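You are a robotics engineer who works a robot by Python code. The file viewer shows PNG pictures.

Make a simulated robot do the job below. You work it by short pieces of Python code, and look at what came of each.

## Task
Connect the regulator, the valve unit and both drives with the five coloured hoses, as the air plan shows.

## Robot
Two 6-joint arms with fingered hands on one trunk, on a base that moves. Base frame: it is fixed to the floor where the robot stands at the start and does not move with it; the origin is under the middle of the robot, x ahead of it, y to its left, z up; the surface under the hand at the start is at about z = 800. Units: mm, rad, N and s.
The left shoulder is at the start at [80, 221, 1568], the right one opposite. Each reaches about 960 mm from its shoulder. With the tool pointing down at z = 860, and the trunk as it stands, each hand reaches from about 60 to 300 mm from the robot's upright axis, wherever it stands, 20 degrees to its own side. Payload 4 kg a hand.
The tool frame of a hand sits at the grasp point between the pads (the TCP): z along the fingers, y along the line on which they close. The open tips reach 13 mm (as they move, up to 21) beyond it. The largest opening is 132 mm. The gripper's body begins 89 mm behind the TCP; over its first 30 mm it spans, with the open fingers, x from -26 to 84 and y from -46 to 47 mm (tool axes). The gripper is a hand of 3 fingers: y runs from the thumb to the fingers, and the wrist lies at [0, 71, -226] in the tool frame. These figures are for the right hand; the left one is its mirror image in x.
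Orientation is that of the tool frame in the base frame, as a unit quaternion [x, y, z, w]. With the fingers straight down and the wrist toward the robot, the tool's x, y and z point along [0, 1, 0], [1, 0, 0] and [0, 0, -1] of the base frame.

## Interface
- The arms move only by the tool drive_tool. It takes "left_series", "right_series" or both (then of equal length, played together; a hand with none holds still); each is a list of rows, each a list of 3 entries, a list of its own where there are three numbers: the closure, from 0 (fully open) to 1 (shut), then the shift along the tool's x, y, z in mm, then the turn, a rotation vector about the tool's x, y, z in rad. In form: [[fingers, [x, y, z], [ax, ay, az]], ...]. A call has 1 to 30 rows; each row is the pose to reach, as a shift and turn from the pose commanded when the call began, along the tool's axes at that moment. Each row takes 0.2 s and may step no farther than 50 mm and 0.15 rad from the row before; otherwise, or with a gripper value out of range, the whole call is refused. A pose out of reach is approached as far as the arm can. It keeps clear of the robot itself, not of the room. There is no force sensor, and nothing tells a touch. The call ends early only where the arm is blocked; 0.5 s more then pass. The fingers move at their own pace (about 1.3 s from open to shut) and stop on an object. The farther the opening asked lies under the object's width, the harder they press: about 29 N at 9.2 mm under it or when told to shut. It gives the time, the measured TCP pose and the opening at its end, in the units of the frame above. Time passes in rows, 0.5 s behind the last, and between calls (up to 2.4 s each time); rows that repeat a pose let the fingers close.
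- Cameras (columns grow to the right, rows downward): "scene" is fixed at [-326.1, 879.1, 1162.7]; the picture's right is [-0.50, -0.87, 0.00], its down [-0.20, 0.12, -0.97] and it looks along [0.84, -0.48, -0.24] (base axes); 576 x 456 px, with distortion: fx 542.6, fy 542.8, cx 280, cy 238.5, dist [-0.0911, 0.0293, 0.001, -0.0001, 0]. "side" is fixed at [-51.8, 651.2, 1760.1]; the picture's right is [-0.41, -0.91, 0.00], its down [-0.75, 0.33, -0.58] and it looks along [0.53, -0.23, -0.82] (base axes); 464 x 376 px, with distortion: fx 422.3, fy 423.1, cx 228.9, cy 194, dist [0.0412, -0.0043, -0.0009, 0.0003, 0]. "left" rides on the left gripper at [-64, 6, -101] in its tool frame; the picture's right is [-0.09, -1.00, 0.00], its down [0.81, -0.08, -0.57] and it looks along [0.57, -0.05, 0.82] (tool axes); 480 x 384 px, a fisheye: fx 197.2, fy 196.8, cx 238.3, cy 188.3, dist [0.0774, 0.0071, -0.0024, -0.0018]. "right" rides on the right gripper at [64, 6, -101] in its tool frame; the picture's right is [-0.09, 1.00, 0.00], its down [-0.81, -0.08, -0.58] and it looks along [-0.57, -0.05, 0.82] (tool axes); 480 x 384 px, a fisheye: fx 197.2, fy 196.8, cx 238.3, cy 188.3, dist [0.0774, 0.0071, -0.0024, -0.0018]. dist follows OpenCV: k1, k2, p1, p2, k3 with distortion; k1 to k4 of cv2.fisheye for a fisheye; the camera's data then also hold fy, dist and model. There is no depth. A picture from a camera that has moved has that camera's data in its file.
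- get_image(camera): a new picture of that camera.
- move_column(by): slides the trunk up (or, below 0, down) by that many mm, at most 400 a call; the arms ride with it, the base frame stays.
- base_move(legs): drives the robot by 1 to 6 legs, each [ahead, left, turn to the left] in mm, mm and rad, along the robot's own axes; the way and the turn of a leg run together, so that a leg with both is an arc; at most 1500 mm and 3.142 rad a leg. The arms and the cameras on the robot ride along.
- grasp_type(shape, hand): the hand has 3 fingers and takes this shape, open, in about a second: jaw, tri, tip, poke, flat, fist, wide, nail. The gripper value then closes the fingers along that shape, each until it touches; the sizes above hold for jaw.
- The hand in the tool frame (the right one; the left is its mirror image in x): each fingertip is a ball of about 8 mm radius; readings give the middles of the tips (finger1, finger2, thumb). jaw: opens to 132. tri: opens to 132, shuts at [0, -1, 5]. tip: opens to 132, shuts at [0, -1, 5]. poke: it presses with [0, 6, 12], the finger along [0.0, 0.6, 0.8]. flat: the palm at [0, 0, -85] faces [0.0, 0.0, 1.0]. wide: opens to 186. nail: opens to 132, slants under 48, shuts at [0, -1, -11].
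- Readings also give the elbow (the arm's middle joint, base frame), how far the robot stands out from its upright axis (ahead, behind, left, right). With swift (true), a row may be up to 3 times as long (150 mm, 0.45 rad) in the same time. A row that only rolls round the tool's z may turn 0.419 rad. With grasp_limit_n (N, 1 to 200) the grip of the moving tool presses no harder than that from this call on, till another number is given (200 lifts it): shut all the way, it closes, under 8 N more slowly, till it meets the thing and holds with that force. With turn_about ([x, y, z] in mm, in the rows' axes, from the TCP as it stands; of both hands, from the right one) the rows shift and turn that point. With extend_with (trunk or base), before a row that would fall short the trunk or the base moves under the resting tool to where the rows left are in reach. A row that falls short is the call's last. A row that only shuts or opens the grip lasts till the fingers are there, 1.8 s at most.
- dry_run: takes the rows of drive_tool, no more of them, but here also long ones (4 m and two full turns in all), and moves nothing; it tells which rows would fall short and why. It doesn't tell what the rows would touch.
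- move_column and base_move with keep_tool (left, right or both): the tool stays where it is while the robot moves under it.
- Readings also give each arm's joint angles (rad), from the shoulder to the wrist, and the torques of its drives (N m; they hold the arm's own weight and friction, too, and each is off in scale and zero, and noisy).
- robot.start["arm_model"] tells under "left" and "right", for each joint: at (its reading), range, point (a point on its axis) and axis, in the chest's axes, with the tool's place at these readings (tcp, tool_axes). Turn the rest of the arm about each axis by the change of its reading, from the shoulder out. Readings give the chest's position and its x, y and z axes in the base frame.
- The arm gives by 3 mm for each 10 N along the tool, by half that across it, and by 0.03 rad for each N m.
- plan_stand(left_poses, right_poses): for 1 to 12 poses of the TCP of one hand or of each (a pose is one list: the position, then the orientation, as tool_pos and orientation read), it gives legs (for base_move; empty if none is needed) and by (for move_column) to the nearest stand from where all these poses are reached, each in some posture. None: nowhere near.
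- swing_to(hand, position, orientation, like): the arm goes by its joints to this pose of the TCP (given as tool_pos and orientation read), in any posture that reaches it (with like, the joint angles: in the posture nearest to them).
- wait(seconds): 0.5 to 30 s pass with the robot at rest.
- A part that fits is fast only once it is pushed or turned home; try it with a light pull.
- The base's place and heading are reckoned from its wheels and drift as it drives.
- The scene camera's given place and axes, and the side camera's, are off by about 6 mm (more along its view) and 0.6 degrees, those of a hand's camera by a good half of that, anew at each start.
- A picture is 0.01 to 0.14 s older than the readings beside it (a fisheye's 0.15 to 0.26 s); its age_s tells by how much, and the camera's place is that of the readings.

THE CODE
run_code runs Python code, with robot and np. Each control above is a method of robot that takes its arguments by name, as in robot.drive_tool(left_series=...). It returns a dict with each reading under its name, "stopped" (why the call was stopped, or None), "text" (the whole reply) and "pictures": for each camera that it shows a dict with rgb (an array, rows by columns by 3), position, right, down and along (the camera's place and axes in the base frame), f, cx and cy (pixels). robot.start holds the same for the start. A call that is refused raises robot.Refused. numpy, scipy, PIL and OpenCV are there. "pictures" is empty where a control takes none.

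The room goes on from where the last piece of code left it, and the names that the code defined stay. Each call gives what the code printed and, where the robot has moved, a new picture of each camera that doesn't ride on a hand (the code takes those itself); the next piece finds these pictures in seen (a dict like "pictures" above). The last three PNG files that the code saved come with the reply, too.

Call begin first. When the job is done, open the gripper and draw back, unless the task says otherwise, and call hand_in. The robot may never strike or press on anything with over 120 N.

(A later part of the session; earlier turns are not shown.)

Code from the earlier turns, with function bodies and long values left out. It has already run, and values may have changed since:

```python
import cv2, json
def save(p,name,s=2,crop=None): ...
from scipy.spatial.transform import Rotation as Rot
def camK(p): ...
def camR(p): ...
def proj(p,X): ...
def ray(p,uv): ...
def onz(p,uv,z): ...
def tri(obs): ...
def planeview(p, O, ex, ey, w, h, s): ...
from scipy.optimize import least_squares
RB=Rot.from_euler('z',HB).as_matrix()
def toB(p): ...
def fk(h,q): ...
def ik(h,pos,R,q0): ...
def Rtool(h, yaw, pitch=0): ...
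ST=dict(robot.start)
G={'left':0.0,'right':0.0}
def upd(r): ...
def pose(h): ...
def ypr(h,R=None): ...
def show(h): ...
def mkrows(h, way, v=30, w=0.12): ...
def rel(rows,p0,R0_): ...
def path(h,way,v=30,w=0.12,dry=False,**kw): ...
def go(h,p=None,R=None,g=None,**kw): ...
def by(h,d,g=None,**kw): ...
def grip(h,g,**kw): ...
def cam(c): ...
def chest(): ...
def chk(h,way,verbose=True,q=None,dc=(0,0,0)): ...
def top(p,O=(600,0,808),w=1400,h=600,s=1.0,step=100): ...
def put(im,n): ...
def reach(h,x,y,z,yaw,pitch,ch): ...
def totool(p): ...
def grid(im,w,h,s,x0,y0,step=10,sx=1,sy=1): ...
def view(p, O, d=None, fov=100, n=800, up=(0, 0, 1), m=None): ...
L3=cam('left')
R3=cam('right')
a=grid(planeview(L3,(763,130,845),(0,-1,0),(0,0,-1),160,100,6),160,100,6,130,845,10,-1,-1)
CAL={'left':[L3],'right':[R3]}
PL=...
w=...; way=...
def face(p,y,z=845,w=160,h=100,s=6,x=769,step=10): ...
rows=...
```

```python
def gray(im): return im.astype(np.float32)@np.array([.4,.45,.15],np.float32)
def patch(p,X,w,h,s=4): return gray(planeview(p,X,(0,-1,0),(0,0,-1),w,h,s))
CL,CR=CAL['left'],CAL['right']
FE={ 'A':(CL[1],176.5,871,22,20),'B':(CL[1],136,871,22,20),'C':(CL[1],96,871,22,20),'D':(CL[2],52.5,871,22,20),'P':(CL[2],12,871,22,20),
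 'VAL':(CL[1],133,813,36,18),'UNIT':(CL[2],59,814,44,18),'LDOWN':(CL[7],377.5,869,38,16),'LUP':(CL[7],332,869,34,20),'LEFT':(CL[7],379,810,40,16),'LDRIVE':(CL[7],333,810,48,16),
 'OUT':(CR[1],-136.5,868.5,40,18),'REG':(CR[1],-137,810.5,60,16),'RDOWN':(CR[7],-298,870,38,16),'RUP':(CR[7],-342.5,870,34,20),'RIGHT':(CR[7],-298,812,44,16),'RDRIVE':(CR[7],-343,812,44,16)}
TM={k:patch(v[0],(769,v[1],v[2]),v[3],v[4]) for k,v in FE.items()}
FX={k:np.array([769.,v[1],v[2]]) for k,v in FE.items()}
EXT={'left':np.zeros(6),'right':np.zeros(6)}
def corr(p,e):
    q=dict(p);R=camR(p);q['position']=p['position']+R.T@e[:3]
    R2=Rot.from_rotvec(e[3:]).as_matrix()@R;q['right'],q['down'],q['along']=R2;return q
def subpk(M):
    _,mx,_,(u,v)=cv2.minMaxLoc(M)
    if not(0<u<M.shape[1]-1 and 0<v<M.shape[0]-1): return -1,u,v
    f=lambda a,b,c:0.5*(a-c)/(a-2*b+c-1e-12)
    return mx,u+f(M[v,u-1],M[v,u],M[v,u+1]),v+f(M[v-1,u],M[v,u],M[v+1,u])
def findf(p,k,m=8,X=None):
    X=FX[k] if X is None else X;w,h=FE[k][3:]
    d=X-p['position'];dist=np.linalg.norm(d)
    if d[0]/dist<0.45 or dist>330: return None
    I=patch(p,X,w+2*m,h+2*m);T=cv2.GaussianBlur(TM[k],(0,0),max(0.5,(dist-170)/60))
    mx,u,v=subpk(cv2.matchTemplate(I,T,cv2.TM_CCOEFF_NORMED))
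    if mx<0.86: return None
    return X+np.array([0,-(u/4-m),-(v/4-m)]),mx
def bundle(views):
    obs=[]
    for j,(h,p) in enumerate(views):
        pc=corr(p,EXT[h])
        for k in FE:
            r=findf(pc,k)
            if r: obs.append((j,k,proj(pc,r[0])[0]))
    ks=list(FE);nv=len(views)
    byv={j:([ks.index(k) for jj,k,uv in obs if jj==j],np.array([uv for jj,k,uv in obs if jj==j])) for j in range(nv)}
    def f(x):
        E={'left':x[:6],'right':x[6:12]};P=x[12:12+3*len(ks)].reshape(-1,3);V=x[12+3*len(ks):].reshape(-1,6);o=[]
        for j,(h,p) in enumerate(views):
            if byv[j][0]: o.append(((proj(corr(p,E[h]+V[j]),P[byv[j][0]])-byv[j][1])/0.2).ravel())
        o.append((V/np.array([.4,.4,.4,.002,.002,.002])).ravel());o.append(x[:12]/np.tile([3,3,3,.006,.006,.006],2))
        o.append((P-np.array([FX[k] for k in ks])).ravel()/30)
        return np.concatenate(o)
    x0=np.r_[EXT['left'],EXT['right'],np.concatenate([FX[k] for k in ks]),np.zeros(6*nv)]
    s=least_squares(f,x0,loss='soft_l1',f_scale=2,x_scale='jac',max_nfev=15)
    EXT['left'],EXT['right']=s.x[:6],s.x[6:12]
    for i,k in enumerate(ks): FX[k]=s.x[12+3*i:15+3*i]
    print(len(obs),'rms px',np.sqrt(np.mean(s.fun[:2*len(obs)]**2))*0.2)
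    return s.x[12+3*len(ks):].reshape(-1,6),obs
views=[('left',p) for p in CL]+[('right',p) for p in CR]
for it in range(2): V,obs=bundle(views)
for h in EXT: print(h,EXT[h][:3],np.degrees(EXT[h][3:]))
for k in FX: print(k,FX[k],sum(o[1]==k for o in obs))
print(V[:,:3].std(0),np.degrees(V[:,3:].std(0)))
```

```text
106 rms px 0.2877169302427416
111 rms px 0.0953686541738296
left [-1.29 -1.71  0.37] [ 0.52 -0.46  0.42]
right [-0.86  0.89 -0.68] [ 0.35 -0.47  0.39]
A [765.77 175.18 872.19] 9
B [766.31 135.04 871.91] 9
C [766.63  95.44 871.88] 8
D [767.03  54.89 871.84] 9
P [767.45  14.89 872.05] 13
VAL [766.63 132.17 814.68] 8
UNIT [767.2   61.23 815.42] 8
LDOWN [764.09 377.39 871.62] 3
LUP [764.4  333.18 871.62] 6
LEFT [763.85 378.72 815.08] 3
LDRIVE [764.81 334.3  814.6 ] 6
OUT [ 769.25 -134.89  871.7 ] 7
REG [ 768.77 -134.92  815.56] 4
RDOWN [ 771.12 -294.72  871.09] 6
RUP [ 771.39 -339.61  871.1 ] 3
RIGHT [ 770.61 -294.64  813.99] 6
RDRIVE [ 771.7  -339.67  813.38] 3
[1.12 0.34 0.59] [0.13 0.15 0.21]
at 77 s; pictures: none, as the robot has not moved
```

```python
for j,(h,p) in enumerate(views):
    T=totool(p);R=camR(p);dv=R.T@V[j,:3];dr=-np.degrees(R.T@V[j,3:])
    print(h,p['tp'],T['position'],np.round(T['along']*100,2),'| dpos',dv,'drot',dr,sum(o[0]==j for o in obs))
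VC=[corr(p,EXT[h]+V[j]) for j,(h,p) in enumerate(views)]
def FXx(y): return 767.7-0.0103*y
PORT0={'LD':377.5,'LU':333,'A':175,'B':135,'C':95,'D':55,'P':15,'REG':-135,'RD':-295,'RU':-339.7}
def hole(p,X,m=5):
    I=patch(p,X,2*m+12,2*m+12)
    yy,xx=np.mgrid[:48,:48];r=np.hypot(xx-23.5,yy-23.5)/4
    T=cv2.GaussianBlur((r>3.2).astype(np.float32),(0,0),3)
    mx,u,v=subpk(cv2.matchTemplate(I,T,cv2.TM_CCOEFF_NORMED))
    return X+np.array([0,-(u/4-m),-(v/4-m)]),mx
for k,y in PORT0.items():
    X=np.array([FXx(y),y,845.]);ob=[]
    for p in VC:
        d=X-p['position']
        if np.linalg.norm(d)<240 and d[0]/np.linalg.norm(d)>0.5:
            Y,mx=hole(p,X,3)
            if mx>0.7: ob.append((p,proj(p,Y)[0],Y))
    if ob: print(k,len(ob),np.mean([o[2] for o in ob],0),np.std([o[2] for o in ob],0),tri([o[:2] for o in ob])[0] if len(ob)>2 else '')
a=grid(planeview(VC[7],(690,315,808),(0,-1,0),(-1,0,0),90,100,8),90,100,8,315,690,10,-1,-1)
b=grid(planeview(VC[8],(690,315,808),(0,-1,0),(-1,0,0),90,100,8),90,100,8,315,690,10,-1,-1)
put(np.hstack([a,b]),'a.png')
```

```text
left [700.67 150.4  869.5 ] [ -64.08    6.42 -101.27] [57.17 -5.67 81.84] | dpos [ 0.37 -0.74 -0.29] drot [-0.15 -0.01 -0.2 ] 7
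left [700.75  99.97 860.5 ] [ -63.89    6.38 -100.14] [57.32 -5.32 81.77] | dpos [-0.65 -0.7   0.19] drot [-0.02  0.04 -0.03] 8
left [690.11  39.93 860.2 ] [ -65.07    6.39 -100.19] [57.37 -5.12 81.75] | dpos [0.08 1.16 0.11] drot [ 0.05 -0.01  0.22] 4
left [659.88 119.64 847.8 ] [ -64.07    5.7  -101.59] [57.33 -5.03 81.77] | dpos [-0.35  0.23  0.74] drot [ 0.07 -0.1   0.2 ] 7
left [641.26 179.62 859.7 ] [ -64.55    5.66 -103.33] [57.13 -5.22 81.91] | dpos [-0.41 -0.17  0.11] drot [-0.12  0.05  0.23] 7
left [639.83 171.25 901.3 ] [ -65.1     6.25 -100.29] [57.19 -5.47 81.84] | dpos [ 0.2  -0.23  0.39] drot [ 0.05 -0.11 -0.11] 11
left [689.4  230.49 881.3 ] [ -63.95    7.37 -101.03] [57.22 -5.25 81.85] | dpos [-0.04 -0.44 -0.22] drot [-0.05  0.04 -0.33] 4
left [701.03 327.27 858.3 ] [ -64.62    5.97 -101.33] [57.29 -5.26 81.8 ] | dpos [-0.41  1.12  0.13] drot [ 0.05 -0.    0.06] 7
left [670.17 291.14 859.2 ] [ -65.98    5.79 -101.53] [57.5  -5.17 81.65] | dpos [ 0.65  0.65 -0.28] drot [ 0.03 -0.01  0.34] 2
left [618.84 220.9  901.2 ] [ -64.91    6.61 -101.34] [57.21 -5.54 81.84] | dpos [ 1.56 -0.19 -1.55] drot [ 0.14  0.08 -0.38] 5
left [691.42 168.42 849.9 ] [ -64.72    6.28 -101.6 ] [57.4  -5.32 81.72] | dpos [-0.07  0.32  0.01] drot [ 0.01 -0.    0.05] 4
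right [ 700.54 -199.86  869.7 ] [  64.07    5.05 -101.65] [-57.12  -5.7   81.89] | dpos [-0.45  0.96 -0.3 ] drot [-0.13  0.11  0.36] 2
right [699.71 -79.78 859.3 ] [  64.41    7.44 -101.77] [-57.09  -5.32  81.92] | dpos [ 0.52  0.02 -0.12] drot [-0.04 -0.07 -0.  ] 6
right [689.17 -18.55 860.8 ] [  64.61    5.4  -101.31] [-57.08  -5.3   81.93] | dpos [0.26 0.16 0.04] drot [ 0.04 -0.1  -0.02] 4
right [661.22 -98.93 848.9 ] [  65.21    5.65 -101.83] [-57.22  -5.36  81.84] | dpos [ 0.4  -0.36  0.34] drot [ 0.15 -0.09 -0.38] 3
right [ 640.08 -162.19  860.2 ] [  66.14    5.88 -102.22] [-57.35  -5.48  81.72] | dpos [-0.04  0.02 -0.25] drot [ 0.08  0.09 -0.1 ] 3
right [ 639.33 -150.55  900.7 ] [  62.94    5.61 -100.26] [-57.23  -5.26  81.83] | dpos [-0.5   0.55 -0.07] drot [-0.53  0.29  0.34] 7
right [ 690.36 -210.08  881.1 ] [ 64.91   6.33 -99.59] [-57.44  -5.37  81.68] | dpos [ 0.05 -0.42  0.66] drot [ 0.1  -0.17 -0.18] 3
right [ 699.79 -309.68  858.7 ] [  64.04    5.36 -102.81] [-57.38  -5.5   81.71] | dpos [ 0.37  1.85 -0.28] drot [ 0.08 -0.05  0.23] 5
right [ 670.65 -268.58  860.1 ] [  63.93    5.43 -102.16] [-57.07  -5.19  81.95] | dpos [ 0.9  -3.81 -0.42] drot [-0.22  0.08 -0.3 ] 2
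right [ 619.2  -200.51  900.8 ] [ 64.33   5.72 -99.12] [-57.29  -5.47  81.78] | dpos [ 0.6   0.13 -0.13] drot [-0.04 -0.07  0.16] 5
right [ 691.34 -149.6   848.9 ] [  64.03    6.39 -101.34] [-57.22  -5.32  81.84] | dpos [-1.24 -1.42  0.35] drot [0.03 0.06 0.04] 5
A 3 [765.9  174.7  845.95] [0.   0.07 0.13] [765.71 174.64 846.09]
C 1 [766.72  95.18 845.62] [0. 0. 0.] 
D 1 [767.13  54.76 845.85] [0. 0. 0.] 
P 1 [767.55  14.52 845.92] [0. 0. 0.] 
REG 6 [ 769.09 -135.99  845.76] [0.   0.75 0.4 ] [ 768.64 -135.96  846.06]
at 77 s; pictures: a.png
```

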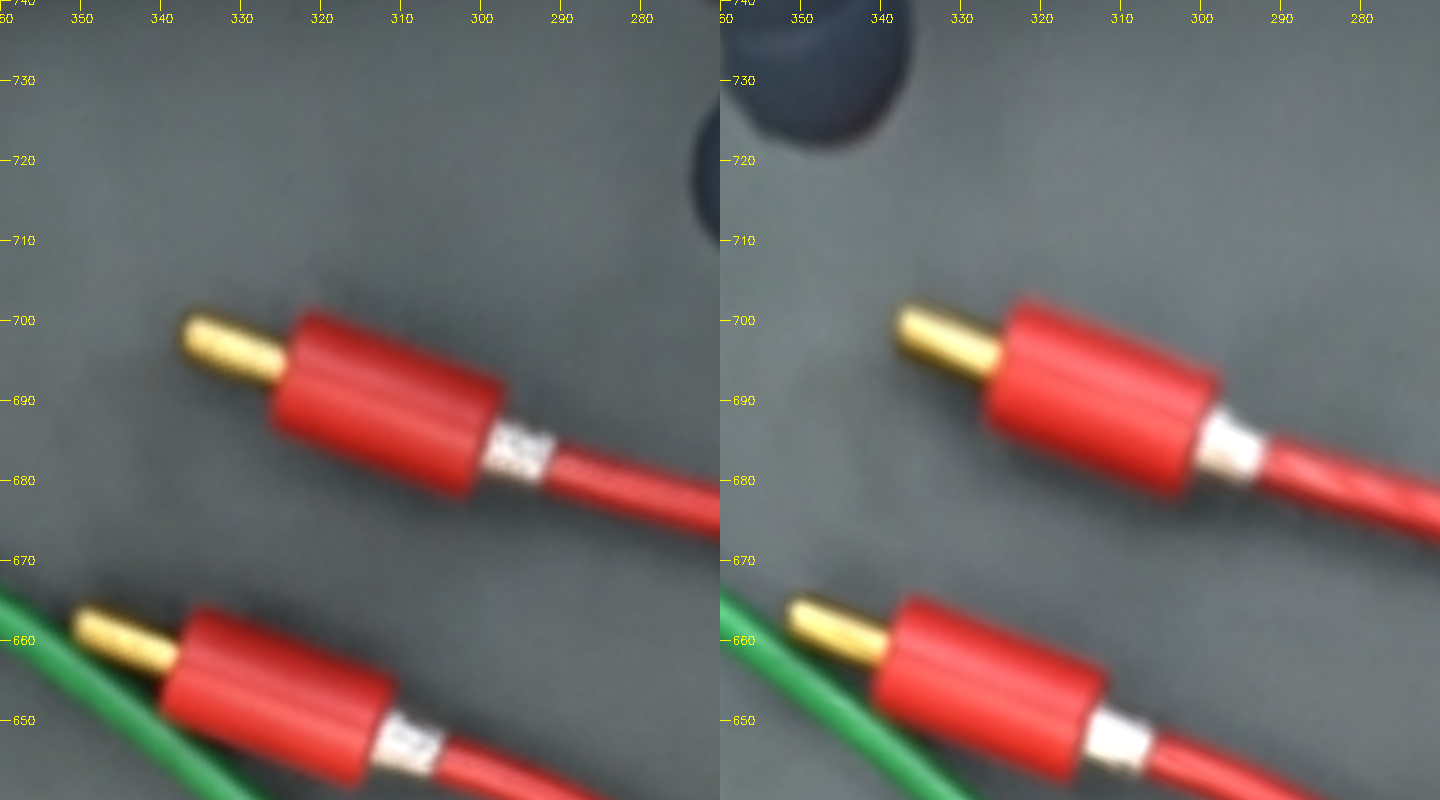

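```python
import time
T0=np.zeros(3)
def toB(p):
    q=dict(p);q['position']=RB.T@(np.array(p['position'],float)-T0)
    for k in('right','down','along'): q[k]=RB.T@np.array(p[k],float)
    return q
def pose(h): return RB.T@(np.array(ST[h+'_tool_pos'])-T0),RB.T@Rot.from_quat(ST[h+'_orientation']).as_matrix()
def chest(): return RB.T@(np.array(ST['chest position'])-T0),RB.T@np.array(ST['chest axes']).T
def rz(a): return Rot.from_euler('z',a).as_matrix()
def mv(p,Rm,t):
    q=dict(p);q['position']=Rm@p['position']+t
    for k in('right','down','along'): q[k]=Rm@p[k]
    if 'tp' in p: q['tp']=Rm@p['tp']+t;q['tR']=Rm@p['tR']
    return q
def reframe(Rm,t):
    global RB,T0
    RB=RB@Rm.T;T0=T0-RB@t
Rm=rz(-0.0103);t=np.array([0,7.9,0]);reframe(Rm,t)
VC=[mv(p,Rm,t) for p in VC]
for k in FX: FX[k]=Rm@FX[k]+t
print({k:round(v[0],1) for k,v in FX.items()})
XF=767.7
PORT={};ims=[]
NEAR={'LD':['LDOWN','LEFT'],'LU':['LUP','LDRIVE'],'A':['A'],'B':['B'],'C':['C'],'D':['D'],'P':['P'],'REG':['OUT'],'RD':['RDOWN'],'RU':['RUP']}
for k,y in PORT0.items():
    X=np.array([XF,y,845.5]);acc=[]
    for j,p in enumerate(VC):
        d=X-p['position']
        if np.linalg.norm(d)<230 and d[0]/np.linalg.norm(d)>0.55 and any(o[0]==j and o[1]==NEAR[k][0] for o in obs):
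            acc.append(planeview(p,X,(0,-1,0),(0,0,-1),30,30,10).astype(np.float32))
    I=np.median(acc,0);g_=gray(I)
    yy,xx=np.mgrid[:100,:100];r_=np.hypot(xx-49.5,yy-49.5)/10
    Tm=cv2.GaussianBlur((r_>3.2).astype(np.float32),(0,0),7)
    mx,u,v=subpk(cv2.matchTemplate(g_[70:230,70:230],Tm,cv2.TM_CCOEFF_NORMED))
    PORT[k]=X+[0,-(u-30)/10,-(v-30)/10];print(k,len(acc),round(mx,2),PORT[k])
    ims.append(np.clip(I*2,0,255).astype(np.uint8))
put(np.vstack([np.hstack(ims[:5]),np.hstack(ims[5:])]),'a.png')
```

```text
{'A': np.float64(767.5), 'B': np.float64(767.7), 'C': np.float64(767.6), 'D': np.float64(767.6), 'P': np.float64(767.6), 'VAL': np.float64(768.0), 'UNIT': np.float64(767.8), 'LDOWN': np.float64(767.9), 'LUP': np.float64(767.8), 'LEFT': np.float64(767.7), 'LDRIVE': np.float64(768.2), 'OUT': np.float64(767.8), 'REG': np.float64(767.3), 'RDOWN': np.float64(768.0), 'RUP': np.float64(767.9), 'RIGHT': np.float64(767.5), 'RDRIVE': np.float64(768.2)}
LD 1 0.7 [767.7  376.68 846.32]
LU 2 0.7 [767.7  332.77 846.01]
A 5 0.8 [767.7  174.64 845.94]
B 5 0.79 [767.7  134.66 846.08]
C 5 0.8 [767.7   94.54 846.04]
D 4 0.8 [767.7   54.47 845.99]
P 3 0.7 [767.7   14.4  845.93]
REG 3 0.84 [ 767.7  -135.25  845.98]
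RD 3 0.78 [ 767.7  -294.63  845.66]
RU 1 0.79 [ 767.7  -339.89  845.09]
at 77 s; pictures: a.png
```

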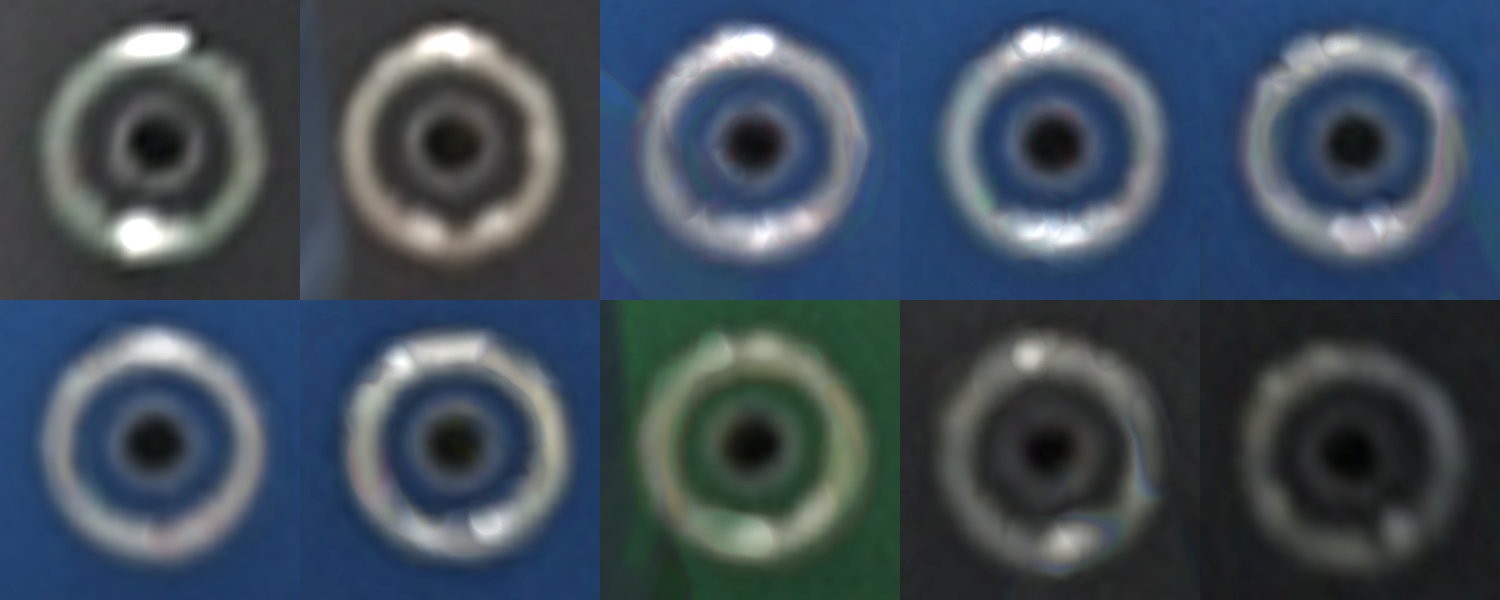

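```python
for k in PORT: PORT[k][2]=846.0 if k[0]!='R' or k=='REG' else PORT[k][2]
MNT={}
for h,L in(('left',CL),('right',CR)):
    Ts=[totool(p) for p in L];pos=np.mean([T['position'] for T in Ts],0)
    Rr=Rot.from_matrix([camR(T) for T in Ts]).mean().as_matrix();MNT[h]=(pos,Rr);print(h,pos,Rr.round(4).tolist())
def cam(c):
    r=robot.get_image(camera=c);p=toB(r['pictures'][c])
    if c in G:
        tp,tR=pose(c);mp,mR=MNT[c]
        tR2=camR(p).T@mR;tR=Rot.from_matrix([tR,tR2]).mean().as_matrix()
        tp=(tp+p['position']-tR@mp)/2
        p['tp'],p['tR']=tp,tR;p['position']=tp+tR@mp;p['right'],p['down'],p['along']=mR@tR.T
        p=corr(p,EXT[c]);p['tips']=np.array(ST[c+'_fingertips']);p['h']=c
    return p
def locate(p,sp=0.7,sr=0.002,m=6,syaw=None,verbose=True):
    # rigid correction of the view from the face letters; returns corrected view
    q=p
    for it in range(2):
        ob=[(k,proj(q,r[0])[0]) for k in FE for r in[findf(q,k,m if it==0 else 4)] if r]
        if not ob:
            if verbose: print('no features')
            return p
        c=p['position'];P=np.array([FX[k] for k,_ in ob]);U=np.array([u for _,u in ob])
        sg=np.array([sp,sp,0.7,sr,sr,syaw or sr])
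        def ap(x):
            Rm=Rot.from_rotvec(x[3:]).as_matrix();return mv(p,Rm,c+x[:3]-Rm@c)
        s=least_squares(lambda x:np.r_[((proj(ap(x),P)-U)/0.15).ravel(),x/sg],np.zeros(6),x_scale=sg,loss='soft_l1',f_scale=2)
        q=ap(s.x)
    q['dx']=s.x
    if verbose: print('loc',[k for k,_ in ob],s.x[:3],np.degrees(s.x[3:]),'rms',round(np.sqrt(np.mean(s.fun[:-6]**2))*0.15,2))
    return q
class VV:
    # virtual pinhole view of picture p toward O
    def __init__(s,p,O,fov=70,n=700,up=(0,0,1),gain=1.0):
        s.p=p;s.O=np.array(O,float);s.o=p['position'];a=s.O-s.o;s.D=np.linalg.norm(a);s.a=a/s.D
        r=np.cross(s.a,up);s.r=r/np.linalg.norm(r);s.d=np.cross(s.a,s.r);s.k=n/fov;s.n=n
        s.im=np.ascontiguousarray(np.clip(255*(planeview(p,s.O,s.r,s.d,fov,fov,s.k)/255.)**(1/gain),0,255).astype(np.uint8))
    def px(s,X):
        v=np.atleast_2d(X)-s.o;z=v@s.a;return np.c_[v@s.r/z*s.D*s.k+s.n/2-.5,v@s.d/z*s.D*s.k+s.n/2-.5]
    def ray(s,u,v):
        d=s.O+s.r*(u+.5-s.n/2)/s.k+s.d*(v+.5-s.n/2)/s.k-s.o;return s.o,d/np.linalg.norm(d)
    def poly(s,X,col,hull=True):
        q=(s.px(X)*16).astype(np.int32)
        if hull: q=cv2.convexHull(q)
        cv2.polylines(s.im,[q],True,col,1,cv2.LINE_AA,4)
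    def ring(s,c,a,r):
        u=np.cross(a,[0.1,0.2,1]);u/=np.linalg.norm(u);v=np.cross(a,u);t=np.linspace(0,2*np.pi,40)[:,None]
        return c+r*(np.cos(t)*u+np.sin(t)*v)
    def plug(s,F,a,col=(0,255,255)):
        # F: centre of the body's front face, a: unit axis toward the nose
        s.poly(np.r_[s.ring(F,a,8),s.ring(F-26*a,a,8)],col);s.poly(s.ring(F-26*a,a,8),col)
        s.poly(np.r_[s.ring(F,a,3),s.ring(F+12.5*a,a,3),s.ring(F+14*a,a,1.8)],col)
        s.poly(np.r_[s.ring(F-26*a,a,4),s.ring(F-34*a,a,4)],col)
    def ball(s,c,r=8,col=(255,0,255)):
        a=c-s.o;a/=np.linalg.norm(a);s.poly(s.ring(c,a,r),col)
    def tips(s,p=None):
        p=p or s.p
        for t in p['tips']: s.ball(p['tp']+p['tR']@t)
    def port(s,k,col=(0,255,0)):
        for r in(3.2,): s.poly(s.ring(PORT[k],np.array([1.,0,0]),r),col)
ims=[]
for h in('left','right'):
    grip(h,0.8);p=cam(h);v=VV(p,p['tp'],90,720,p['tR'][:,2]*-1,1.4);v.tips();ims.append(v.im);locate(p)
put(np.hstack(ims),'a.png')
```

```text
left [ -64.63    6.26 -101.24] [[-0.0924, -0.9957, 0.0001], [0.8144, -0.0756, -0.5753], [0.5729, -0.0531, 0.8179]]
right [  64.42    5.84 -101.28] [[-0.0924, 0.9957, 0.0009], [-0.8148, -0.0751, -0.5748], [-0.5723, -0.0539, 0.8183]]
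loc ['LUP', 'LDRIVE'] [-0.51 -0.28 -0.55] [ 0.01  0.11 -0.03] rms 0.06
loc ['D', 'P', 'UNIT', 'OUT'] [ 1.4  -0.16  0.17] [ 0.14 -0.06 -0.12] rms 0.05
at 81 s; pictures: scene, side, a.png
```

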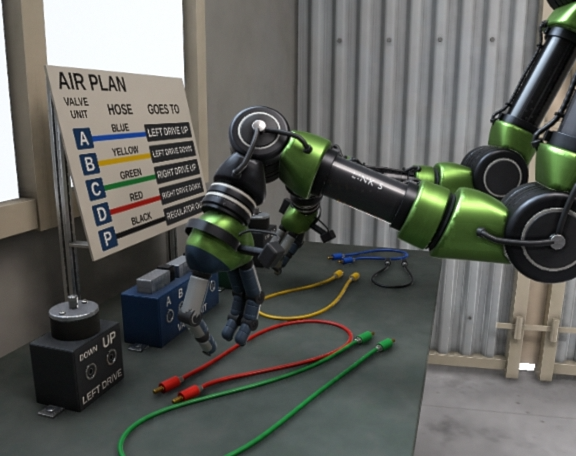

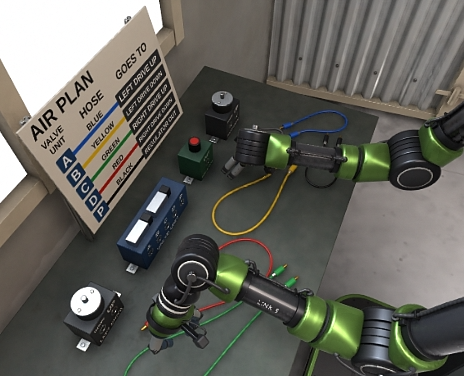

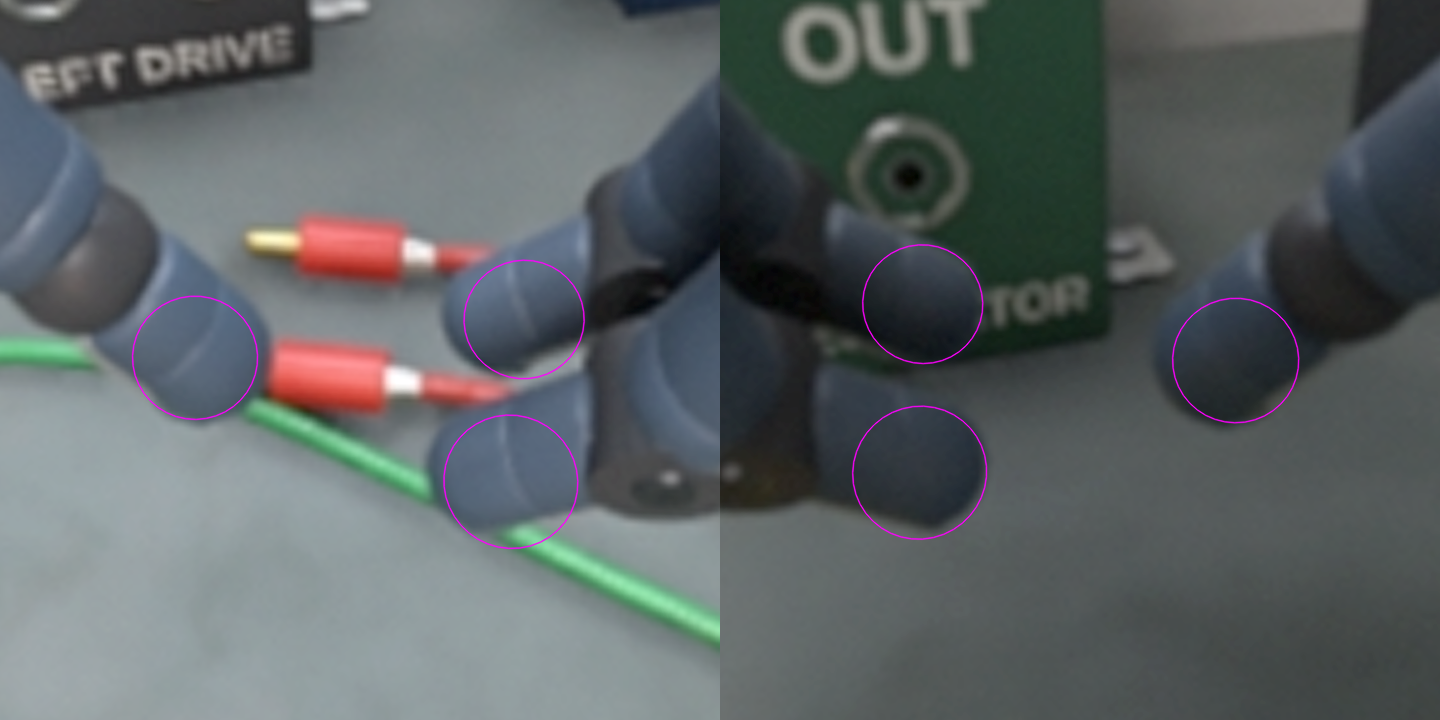

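```python
def basepos():
    b=ST['robot x, y, heading'];p=RB.T@(np.array([b[0],b[1],0])-T0)
    return p[:2],b[2]-np.arctan2(RB[1,0],RB[0,0])
def baseto(x,y,th=0,**kw):
    b,a=basepos();d=rz(-a)@np.array([x-b[0],y-b[1],0]);legs=[]
    if abs(th-a)>0.03:
        legs=[[float(d[0]),float(d[1]),0.],[0,0,float(th-a)]]
    else: legs=[[float(d[0]),float(d[1]),float(th-a)]]
    r=upd(robot.base_move(legs=legs,**kw));print('base',basepos(),ST['t']);return r
def fixframe(ps):
    # shift the bench frame so that the views agree with the letters
    ob=[]
    for p in ps:
        q=locate(p,sp=8,syaw=0.01,m=14)
        for k in FE:
            r=findf(q,k,4)
            if r: ob.append((p,k,proj(q,r[0])[0]))
    c=np.r_[basepos()[0],0];ids={id(p):i for i,p in enumerate(ps)}
    def f(x):
        Rm=rz(x[2]);t=c+np.r_[x[:2],0]-Rm@c;V=x[3:].reshape(-1,6)
        o=[(proj(corr(mv(p,Rm,t),V[ids[id(p)]]),FX[k])[0]-u)/0.15 for p,k,u in ob]
        return np.r_[np.concatenate(o),x[:2]/8,x[2]/0.006,(V/[.5,.5,.5,.002,.002,.002]).ravel()]
    if len(ob)<2: print('too few');return
    s=least_squares(f,np.zeros(3+6*len(ps)),loss='soft_l1',f_scale=2,x_scale='jac');x=s.x
    Rm=rz(x[2]);t=c+np.r_[x[:2],0]-Rm@c;reframe(Rm,t);print('frame shift',x[:2],np.degrees(x[2]),len(ob))
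    return [mv(p,Rm,t) for p in ps]
def park(h,z=950):
    b,a=basepos();s=1 if h=='left' else -1
    w=[(np.r_[pose(h)[0][:2],max(pose(h)[0][2],900)],None,None),(np.r_[b,0]+rz(a)@[400,s*340,z],Rtool(h,np.degrees(a)-s*45),0.5)]
    e,m,q=chk(h,w)
    if e<2: path(h,w)
print(basepos())
park('left')
w=[([640,-150,900],Rtool('right',20),None),([620,-150,920],Rtool('right',50),0.5)]
if chk('right',w)[0]<2: path('right',w)
baseto(60,420);show('left');show('right')
p=cam('right');ps=fixframe([p])
put(p['rgb'][::-1,::-1].repeat(2,0).repeat(2,1),'a.png')
```

```text
(array([60.17,  6.43]), np.float64(-0.01010229808163543))
left worst 0.0 margin 0.24 q [ 0.24 -0.17  0.    2.32 -0.34 -1.54 -2.7 ]
right worst 0.0 margin 0.25 q [-0.26  0.22  0.    1.78 -0.55 -1.55 -2.31]
base (array([ 56.12, 422.55]), np.float64(-0.004102298081635425)) 88.2
left t 88.2 pos [459.77 757.38 952.4 ] ypr [-45.15  -0.23  -0.12] open 65.5 q [ 0.24 -0.18  0.    2.32 -0.34 -1.53 -2.69]
right t 88.2 pos [618.86 266.34 917.9 ] ypr [49.98  0.32 -0.01] open 65.0 q [-0.26  0.2   0.    1.79 -0.55 -1.54 -2.3 ]
loc ['A', 'B', 'C', 'VAL', 'UNIT', 'LDOWN', 'LUP'] [-0.08  4.16  1.83] [-0.19 -0.11  0.28] rms 0.06
frame shift [-1.04  2.34] 0.2341423045585043 7
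at 88 s; pictures: scene, side, a.png
```

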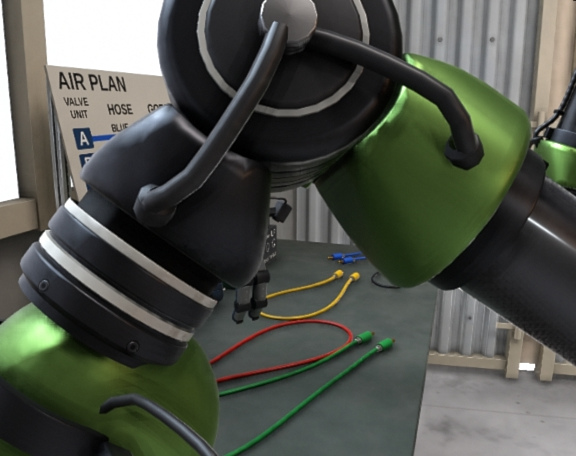

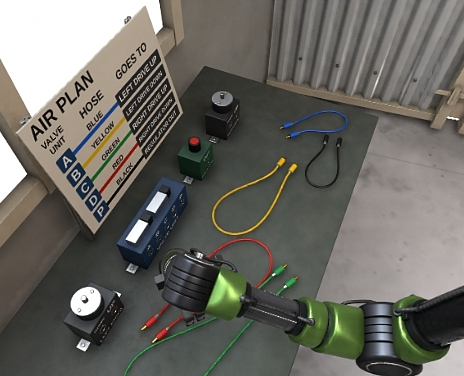

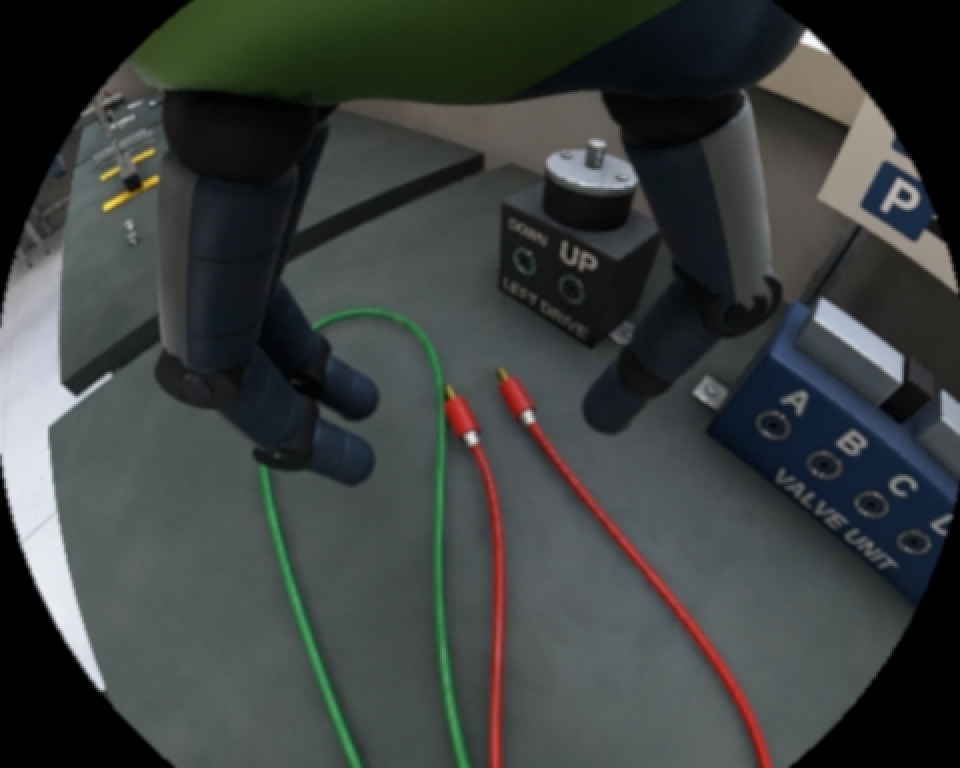

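```python
def axis(yaw,pitch=0):
    y,p=np.radians([yaw,pitch]);return np.array([np.cos(y)*np.cos(p),np.sin(y)*np.cos(p),np.sin(p)])
def gop(o): return 1-o/131.5
F=np.array([694.5+3.3,324.8+0.8,809]);a=axis(70)
go('right',F-20*a+[0,0,40],Rtool('right',70),gop(32));show('right')
p=locate(cam('right'));pR=p
ims=[]
for q in(p,VC[7],VC[4],VC[8]):
    v=VV(q,F-10*a,60,480,a,1.2);v.plug(F,a);ims.append(v.im)
put(np.hstack(ims),'a.png')
v=VV(p,F-10*a,130,780,a,1.2);v.tips();put(v.im,'b.png')
```

```text
right t 89.6 pos [690.24 308.3  852.  ] ypr [70.21 -0.    0.  ] open 30.3 q [-0.26  0.33  0.    1.41 -0.41 -1.16 -2.49]
no features
at 90 s; pictures: scene, side, a.png, b.png
```

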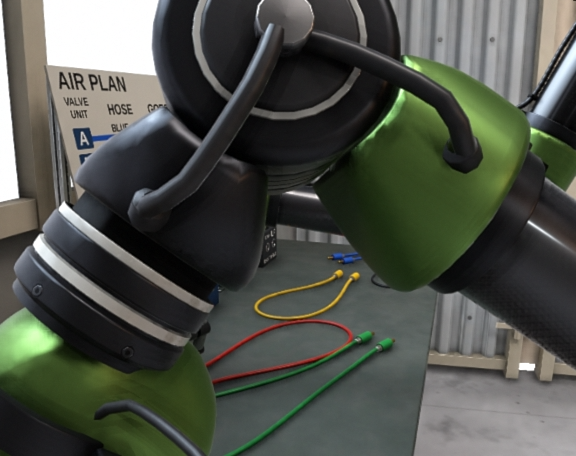

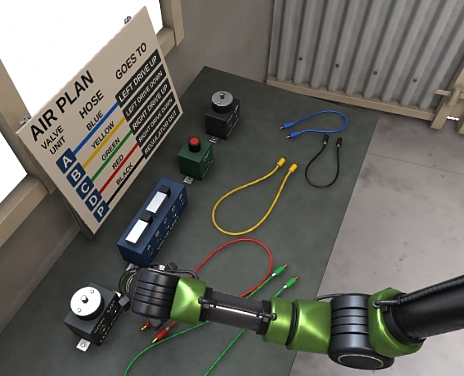

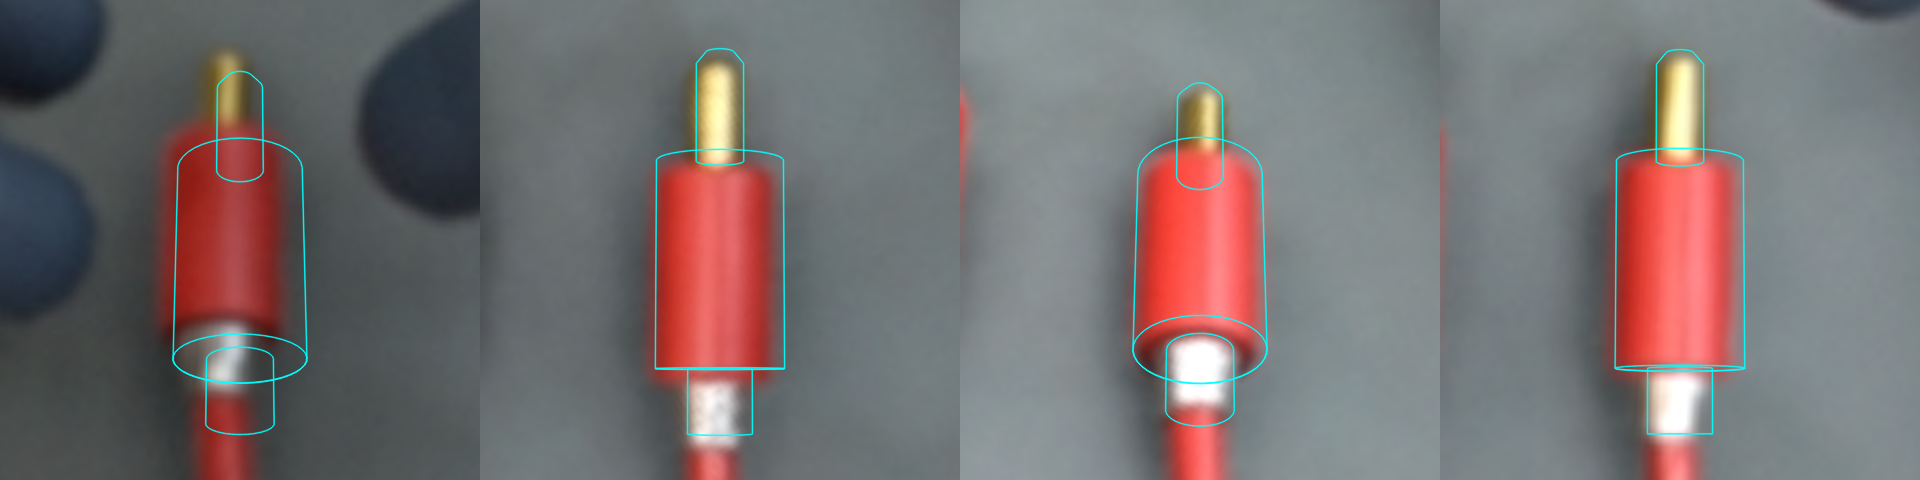

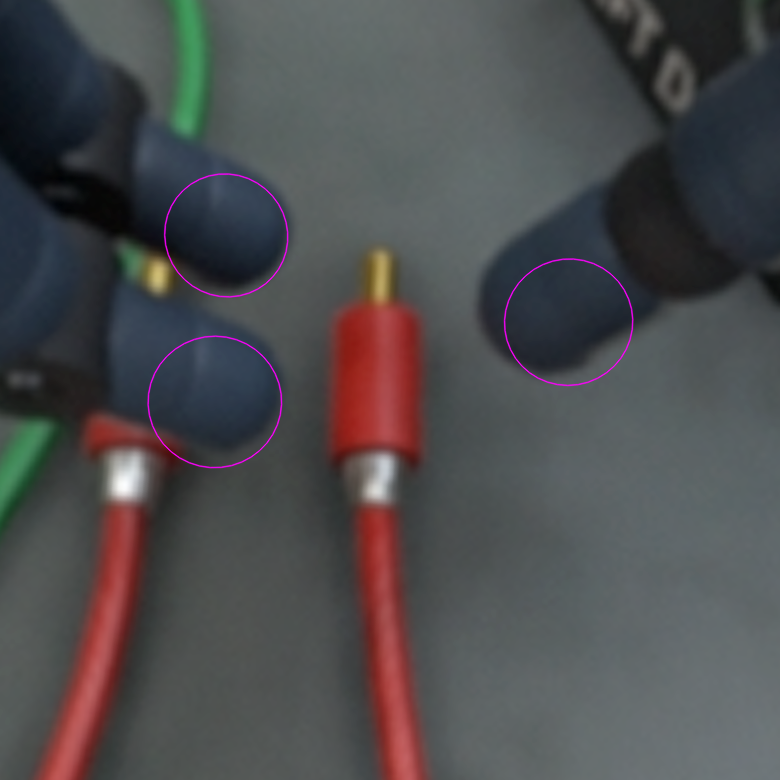

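```python
from scipy.optimize import minimize
from scipy.ndimage import map_coordinates
DIM=dict(rb=7.5,lb=26.,rn=2.8,ln=14.,rf=3.8,lf=8.)
def seg_dist(o,P,A,B):
    # distance between rays o->P and segment A-B (sampled)
    d=P-o;L=np.linalg.norm(d,axis=1,keepdims=True);d=d/L;best=np.full(len(P),1e9)
    for s in np.linspace(0,1,8):
        c=A+(B-A)*s-o;t=d@c;dist=np.sqrt(np.maximum(c@c-t*t,0));best=np.minimum(best,np.where(t<L[:,0]+4,dist,1e9))
    return best
def contour(o,F,a,D=DIM):
    w=o-F;w=w-(w@a)*a;h=np.linalg.norm(w);w=w/h;u=np.cross(a,w);P=[];N=[];K=[]
    def side(r,s0,s1,n,k):
        c=r/h;sn=np.sqrt(1-c*c)
        for sg in(1,-1):
            nn=c*w+sg*sn*u
            for s in np.linspace(s0,s1,n): P.append(F+s*a+r*nn);N.append(nn);K.append(k)
    def arc(r,s,dr,n,k,lim=1.1,lo=0):
        for t in np.linspace(-lim,lim,n):
            if abs(t)<lo: continue
            P.append(F+s*a+r*(np.cos(t)*w+np.sin(t)*u));N.append(dr*a);K.append(k)
    back=(F-o)@a/h
    side(D['rb'],-D['lb']+1.5,-1.5,10,0)
    s0=max(0,back)*D['rb']+1
    if s0<D['ln']-2.5: side(D['rn'],s0,D['ln']-2,6,1)
    arc(D['rb'],0,1,9,2)
    arc(D['rb'],-D['lb'],-1,7,3)
    arc(D['rf'],-D['lb']-D['lf'],-1,4,4,0.8)
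    side(D['rf'],-D['lb']-D['lf']+1,-D['lb']-1.5,3,5)
    # rounded tip
    c=F+(D['ln']-D['rn'])*a;v=c-o;v/=np.linalg.norm(v);e=a-(a@v)*v;e/=np.linalg.norm(e);e2=np.cross(v,e)
    for t in np.linspace(-0.9,0.9,6):
        nn=np.cos(t)*e+np.sin(t)*e2;P.append(c+D['rn']*nn);N.append(nn);K.append(6)
    return np.array(P),np.array(N),np.array(K)
def prep(p):
    if 'lab' not in p:
        im=(p['rgb']/255.).astype(np.float32);im=cv2.resize(im,None,fx=4,fy=4,interpolation=cv2.INTER_CUBIC)
        p['lab']=cv2.GaussianBlur(im*255,(0,0),1.2)
    return p['lab']
def samp(p,uv):
    I=prep(p);q=((uv+.5)*4-.5).astype(np.float32)
    return np.stack([map_coordinates(I[:,:,c],[q[:,1],q[:,0]],order=1,mode='nearest') for c in range(3)],1)
def fingercaps(p):
    out=[]
    if 'tips' in p:
        for t in p['tips']:
            out.append((p['tp']+p['tR']@t,p['tp']+p['tR']@(t+[0,np.sign(t[1])*22,-26])))
    return out
def edges(p,F,a,D=DIM,rng=1.5,caps=None):
    o=p['position'];P,N,K=contour(o,F,a,D);ok=np.ones(len(P),bool)
    for A,B in(fingercaps(p) if caps is None else caps): ok&=seg_dist(o,P,A,B)>9.5
    u0=proj(p,P);n=proj(p,P+0.3*N)-u0;n/=np.linalg.norm(n,axis=1,keepdims=True)
    ts=np.arange(-rng-.5,rng+.51,0.125)
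    S=samp(p,(u0[:,None]+ts[None,:,None]*n[:,None]).reshape(-1,2)).reshape(len(P),len(ts),3)
    g=np.linalg.norm(S[:,8:]-S[:,:-8],axis=2);tt=ts[4:-4];j=g.argmax(1)
    ok&=(j>0)&(j<len(tt)-1)&(g.max(1)>5)
    return u0+tt[j][:,None]*n,n,ok,K,np.minimum(g.max(1)/25,1)
def fitplug(ps,F,a,sF=(3,3,3),sa=(0.15,0.15),Rp=np.eye(3),D=DIM,rngs=(3,2,1.5,1.2),verbose=True,caps=None):
    # priors: sF along the columns of Rp, sa = (yaw, pitch)
    F0=np.array(F,float);a0=np.array(a,float);e1=np.cross([0,0,1.],a0);e1/=np.linalg.norm(e1);e2=np.cross(a0,e1)
    def ap(x):
        aa=a0+x[3]*e1+x[4]*e2;aa/=np.linalg.norm(aa);return F0-15*a0+Rp@x[:3]+15*aa,aa
    x=np.zeros(5);sg=np.r_[sF,sa]
    for rng in rngs:
        Fc,ac=ap(x);E=[edges(p,Fc,ac,D,rng,caps) for p in ps];C=[contour(p['position'],Fc,ac,D)[0] for p in ps]
        def f(x):
            F1,a1=ap(x);o=[];Rr=Rot.from_rotvec(np.cross(ac,a1)).as_matrix()
            for p,(U,n,ok,K,wt),P in zip(ps,E,C):
                o.append((((proj(p,(P-Fc)@Rr.T+F1)-U)*n).sum(1)*wt)[ok]/0.5)
            return np.r_[np.concatenate(o),x/sg]
        s=least_squares(f,x,x_scale=sg,loss='cauchy');x=s.x
    F1,a1=ap(x)
    if verbose: print('plug F',F1,'yaw %.1f pitch %.1f'%(np.degrees(np.arctan2(a1[1],a1[0])),np.degrees(np.arcsin(a1[2]))),'n',len(s.fun)-5,'med',round(np.median(abs(s.fun[:-5]))*.5,2))
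    return F1,a1
def _plug(s,F,a,col=(0,255,255)):
    D=DIM
    s.poly(np.r_[s.ring(F,a,D['rb']),s.ring(F-D['lb']*a,a,D['rb'])],col);s.poly(s.ring(F-D['lb']*a,a,D['rb']),col)
    s.poly(np.vstack([s.ring(F,a,D['rn'])]+[s.ring(F+(D['ln']-D['rn']*(1-np.sin(t)))*a,a,D['rn']*np.cos(t)) for t in(0,.4,.8,1.2,1.5)]),col)
    s.poly(np.r_[s.ring(F-D['lb']*a,a,D['rf']),s.ring(F-(D['lb']+D['lf'])*a,a,D['rf'])],col)
VV.plug=_plug
vs=[VC[i] for i in(7,4,8,6,5,0,10)]
F1,a1=fitplug(vs,F,a)
for q in vs[:4]:
    U,n,ok,K,wt=edges(q,F1,a1);P=contour(q['position'],F1,a1)[0];d=((U-proj(q,P))*n).sum(1)*np.linalg.norm(F1-q['position'])/197
    print([round(float(np.median(d[ok&(K==k)])),2) if (ok&(K==k)).any() else None for k in range(7)])
F2,a2=fitplug([pR],F1,a1,sF=(3,3,0.1),sa=(0.1,0.01))
ims=[]
for q,FF,aa in((pR,F2,a2),(VC[7],F1,a1),(VC[4],F1,a1),(VC[6],F1,a1)):
    v=VV(q,FF-10*aa,60,480,aa,1.2);v.plug(FF,aa);ims.append(v.im)
put(np.hstack(ims),'a.png')
```

```text
plug F [696.96 324.81 808.16] yaw 70.3 pitch 0.5 n 377 med 0.32
[-0.2, -0.61, -0.61, 0.51, 0.2, -0.92, -0.61]
[-0.45, -0.26, 0.26, -0.13, -0.71, -0.32, 0.0]
[-0.33, -0.22, 0.33, -0.22, -0.49, -0.99, 0.27]
[-0.26, -0.64, 0.0, -0.26, -0.06, -0.9, 0.26]
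plug F [695.27 324.01 808.15] yaw 67.8 pitch 0.5 n 32 med 0.28
at 90 s; pictures: a.png
```

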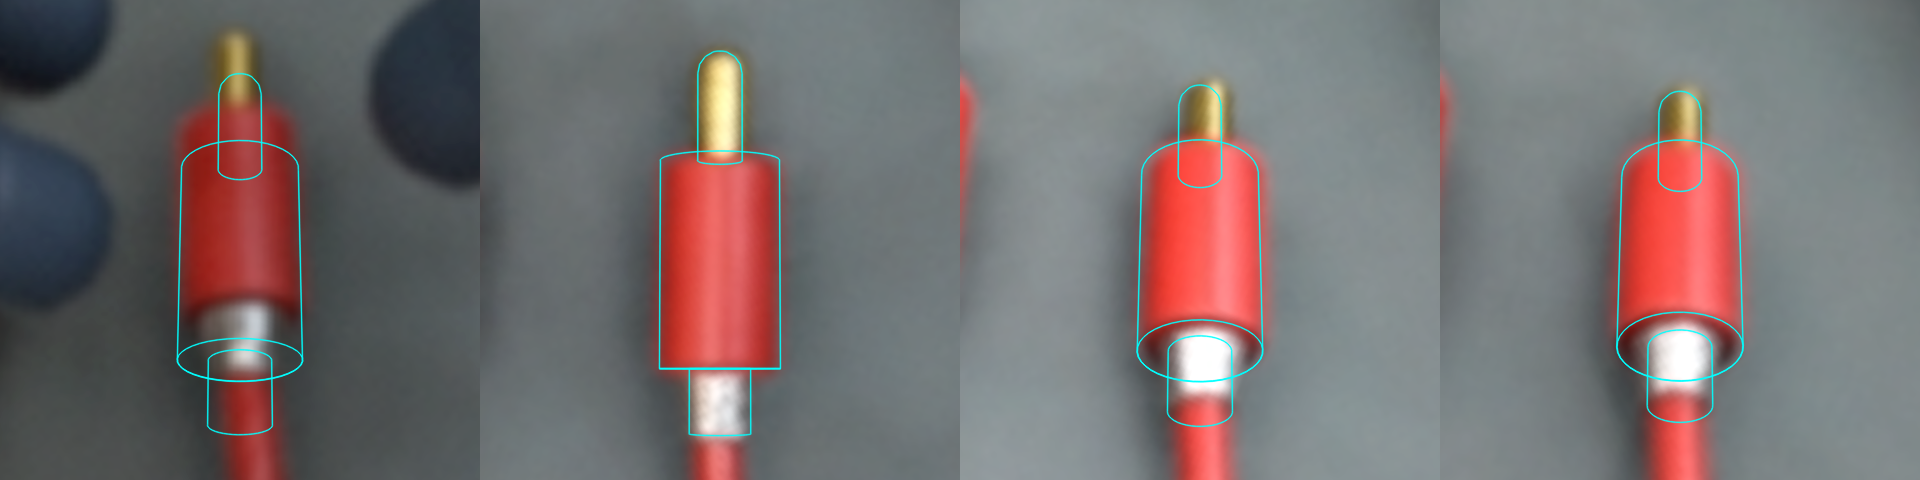

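```python
EST={h:pose(h) for h in G}
def blend(A,B,k):
    return A[0]+k*(B[0]-A[0]),A[1]@Rot.from_rotvec(k*Rot.from_matrix(A[1].T@B[1]).as_rotvec()).as_matrix()
def resetest():
    for h in G: EST[h]=pose(h)
def mkrows(h,way,v=30,w=0.12):
    pa,Ra=EST[h];ga=G[h];rows=[]
    for (p,R,g) in way:
        p=pa if p is None else np.array(p,float);R=Ra if R is None else R;g=ga if g is None else g
        rv=Rot.from_matrix(Ra.T@R).as_rotvec()
        n=int(max(1,np.ceil(np.linalg.norm(p-pa)/v),np.ceil(np.linalg.norm(rv)/w)))
        for i in range(1,n+1):
            s=i/n;rows.append((pa+(p-pa)*s,Ra@Rot.from_rotvec(rv*s).as_matrix(),g))
        pa,Ra,ga=p,R,g
    return rows
def path(h,way,v=30,w=0.12,dry=False,k=None,**kw):
    rows=mkrows(h,way,v,w);p0,R0_=EST[h];dist=np.linalg.norm(rows[-1][0]-p0)
    if dry:
        n=int(np.ceil(len(rows)/30));rr=rows[::-1][::n][::-1]
        r=robot.dry_run(**{h+'_series':rel(rr,p0,R0_)});print(r['text']);return r
    for i in range(0,len(rows),25):
        ch=rows[i:i+25]
        r=upd(robot.drive_tool(**{h+'_series':rel(ch,p0,R0_)},**kw));G[h]=ch[-1][2]
        if r.get('stopped'): print(r['text'][:300]);EST[h]=pose(h);return r
        p0,R0_=ch[-1][0],ch[-1][1]
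    if k is None: k=0.5 if dist>60 else 0.25
    EST[h]=blend((p0,R0_),pose(h),k);ST['lag']=pose(h)[0]-p0
    return r
def by(h,d,g=None,**kw): return go(h,EST[h][0]+np.array(d,float),None,g,**kw)
_reframe=reframe
def reframe(Rm,t):
    global RB,T0
    RB=RB@Rm.T;T0=T0-RB@t
    for h in G: EST[h]=(Rm@EST[h][0]+t,Rm@EST[h][1])
_baseto=baseto
def baseto(*a,**k):
    r=_baseto(*a,**k);resetest();return r
def column(d,**k):
    upd(robot.move_column(by=d,**k));resetest();print('chest',chest()[0])
def setpose(p,tp,tR):
    Rm=tR@p['tR'].T;q=mv(p,Rm,tp-Rm@p['tp']);return q
def look(h,k=0.4):
    p=cam(h);EST[h]=blend(EST[h],(p['tp'],p['tR']),k);return setpose(p,*EST[h])
def score(p,F,a,caps=None):
    o=p['position'];P,N,K=contour(o,F,a)
    u0=proj(p,P);n=proj(p,P+0.3*N)-u0;n/=np.linalg.norm(n,axis=1,keepdims=True)
    g=np.sqrt(np.linalg.norm(samp(p,u0+0.8*n)-samp(p,u0-0.8*n),axis=1))
    return g.mean()
def coarse(p,F,a,ra=8,rl=8,ry=12,up=(0,0,1.)):
    up=np.array(up);e=np.cross(up,a);best=[]
    o=p['position']
    for dy in np.arange(-ry,ry+.1,4):
        aa=Rot.from_rotvec(up*np.radians(dy)).apply(a);Fc=F-15*a+15*aa;P,N,K=contour(o,Fc,aa)
        dd=np.array([s*a+l*e for s in np.arange(-ra,ra+.1,1) for l in np.arange(-rl,rl+.1,1)])
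        PP=(P[None]+dd[:,None]).reshape(-1,3);NN=np.tile(N,(len(dd),1))
        u0=proj(p,PP);n=proj(p,PP+0.3*NN)-u0;n/=np.linalg.norm(n,axis=1,keepdims=True)
        g=np.sqrt(np.linalg.norm(samp(p,u0+0.8*n)-samp(p,u0-0.8*n),axis=1)).reshape(len(dd),-1).mean(1)
        j=g.argmax();best.append((g[j],Fc+dd[j],aa))
    return max(best,key=lambda b:b[0])[1:]
ZP=808.2
def tableplug(p,F,a,**kw):
    F=np.array(F,float);F,a=coarse(p,F,a,**kw)
    return fitplug([p],F,a,sF=(3,3,0.05),sa=(0.1,0.01),rngs=(1.5,1.2,1.2))
def showplug(p,F,a,fov=60,n=480,gain=1.3,tips=False):
    v=VV(p,F-10*a,fov,n,a,gain);v.plug(F,a)
    if tips: v.tips()
    return v.im
ims=[]
F=np.array([697,325,ZP]);a=axis(70.3)
for dz,ds in((45,-45),(45,10),(25,-20)):
    go('right',F+ds*a+[0,0,dz],Rtool('right',70.3),gop(30));show('right');p=look('right');print(EST['right'][0])
    F2,a2=tableplug(p,F,a);ims.append(showplug(p,F2,a2))
put(np.hstack(ims),'a.png')
```

```text
right t 90.4 pos [680.35 283.16 852.8 ] ypr [70.28  0.16 -0.03] open 29.9 q [-0.21  0.29  0.    1.47 -0.38 -1.16 -2.54]
[681.47 282.77 852.77]
plug F [694.24 327.64 808.26] yaw 70.1 pitch 0.2 n 52 med 0.23
right t 91.5 pos [701.56 334.59 851.7 ] ypr [70.21 -0.    0.  ] open 29.9 q [-0.3   0.39  0.    1.33 -0.44 -1.16 -2.44]
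[701.07 334.56 852.17]
plug F [694.72 331.32 808.26] yaw 70.9 pitch 0.2 n 46 med 0.19
right t 92.5 pos [690.66 306.98 833.  ] ypr [70.21 -0.    0.  ] open 29.9 q [-0.25  0.33  0.    1.36 -0.41 -1.11 -2.47]
[690.38 306.71 832.79]
plug F [694.36 325.81 808.17] yaw 70.9 pitch -0.1 n 49 med 0.28
at 92 s; pictures: scene, side, a.png
```

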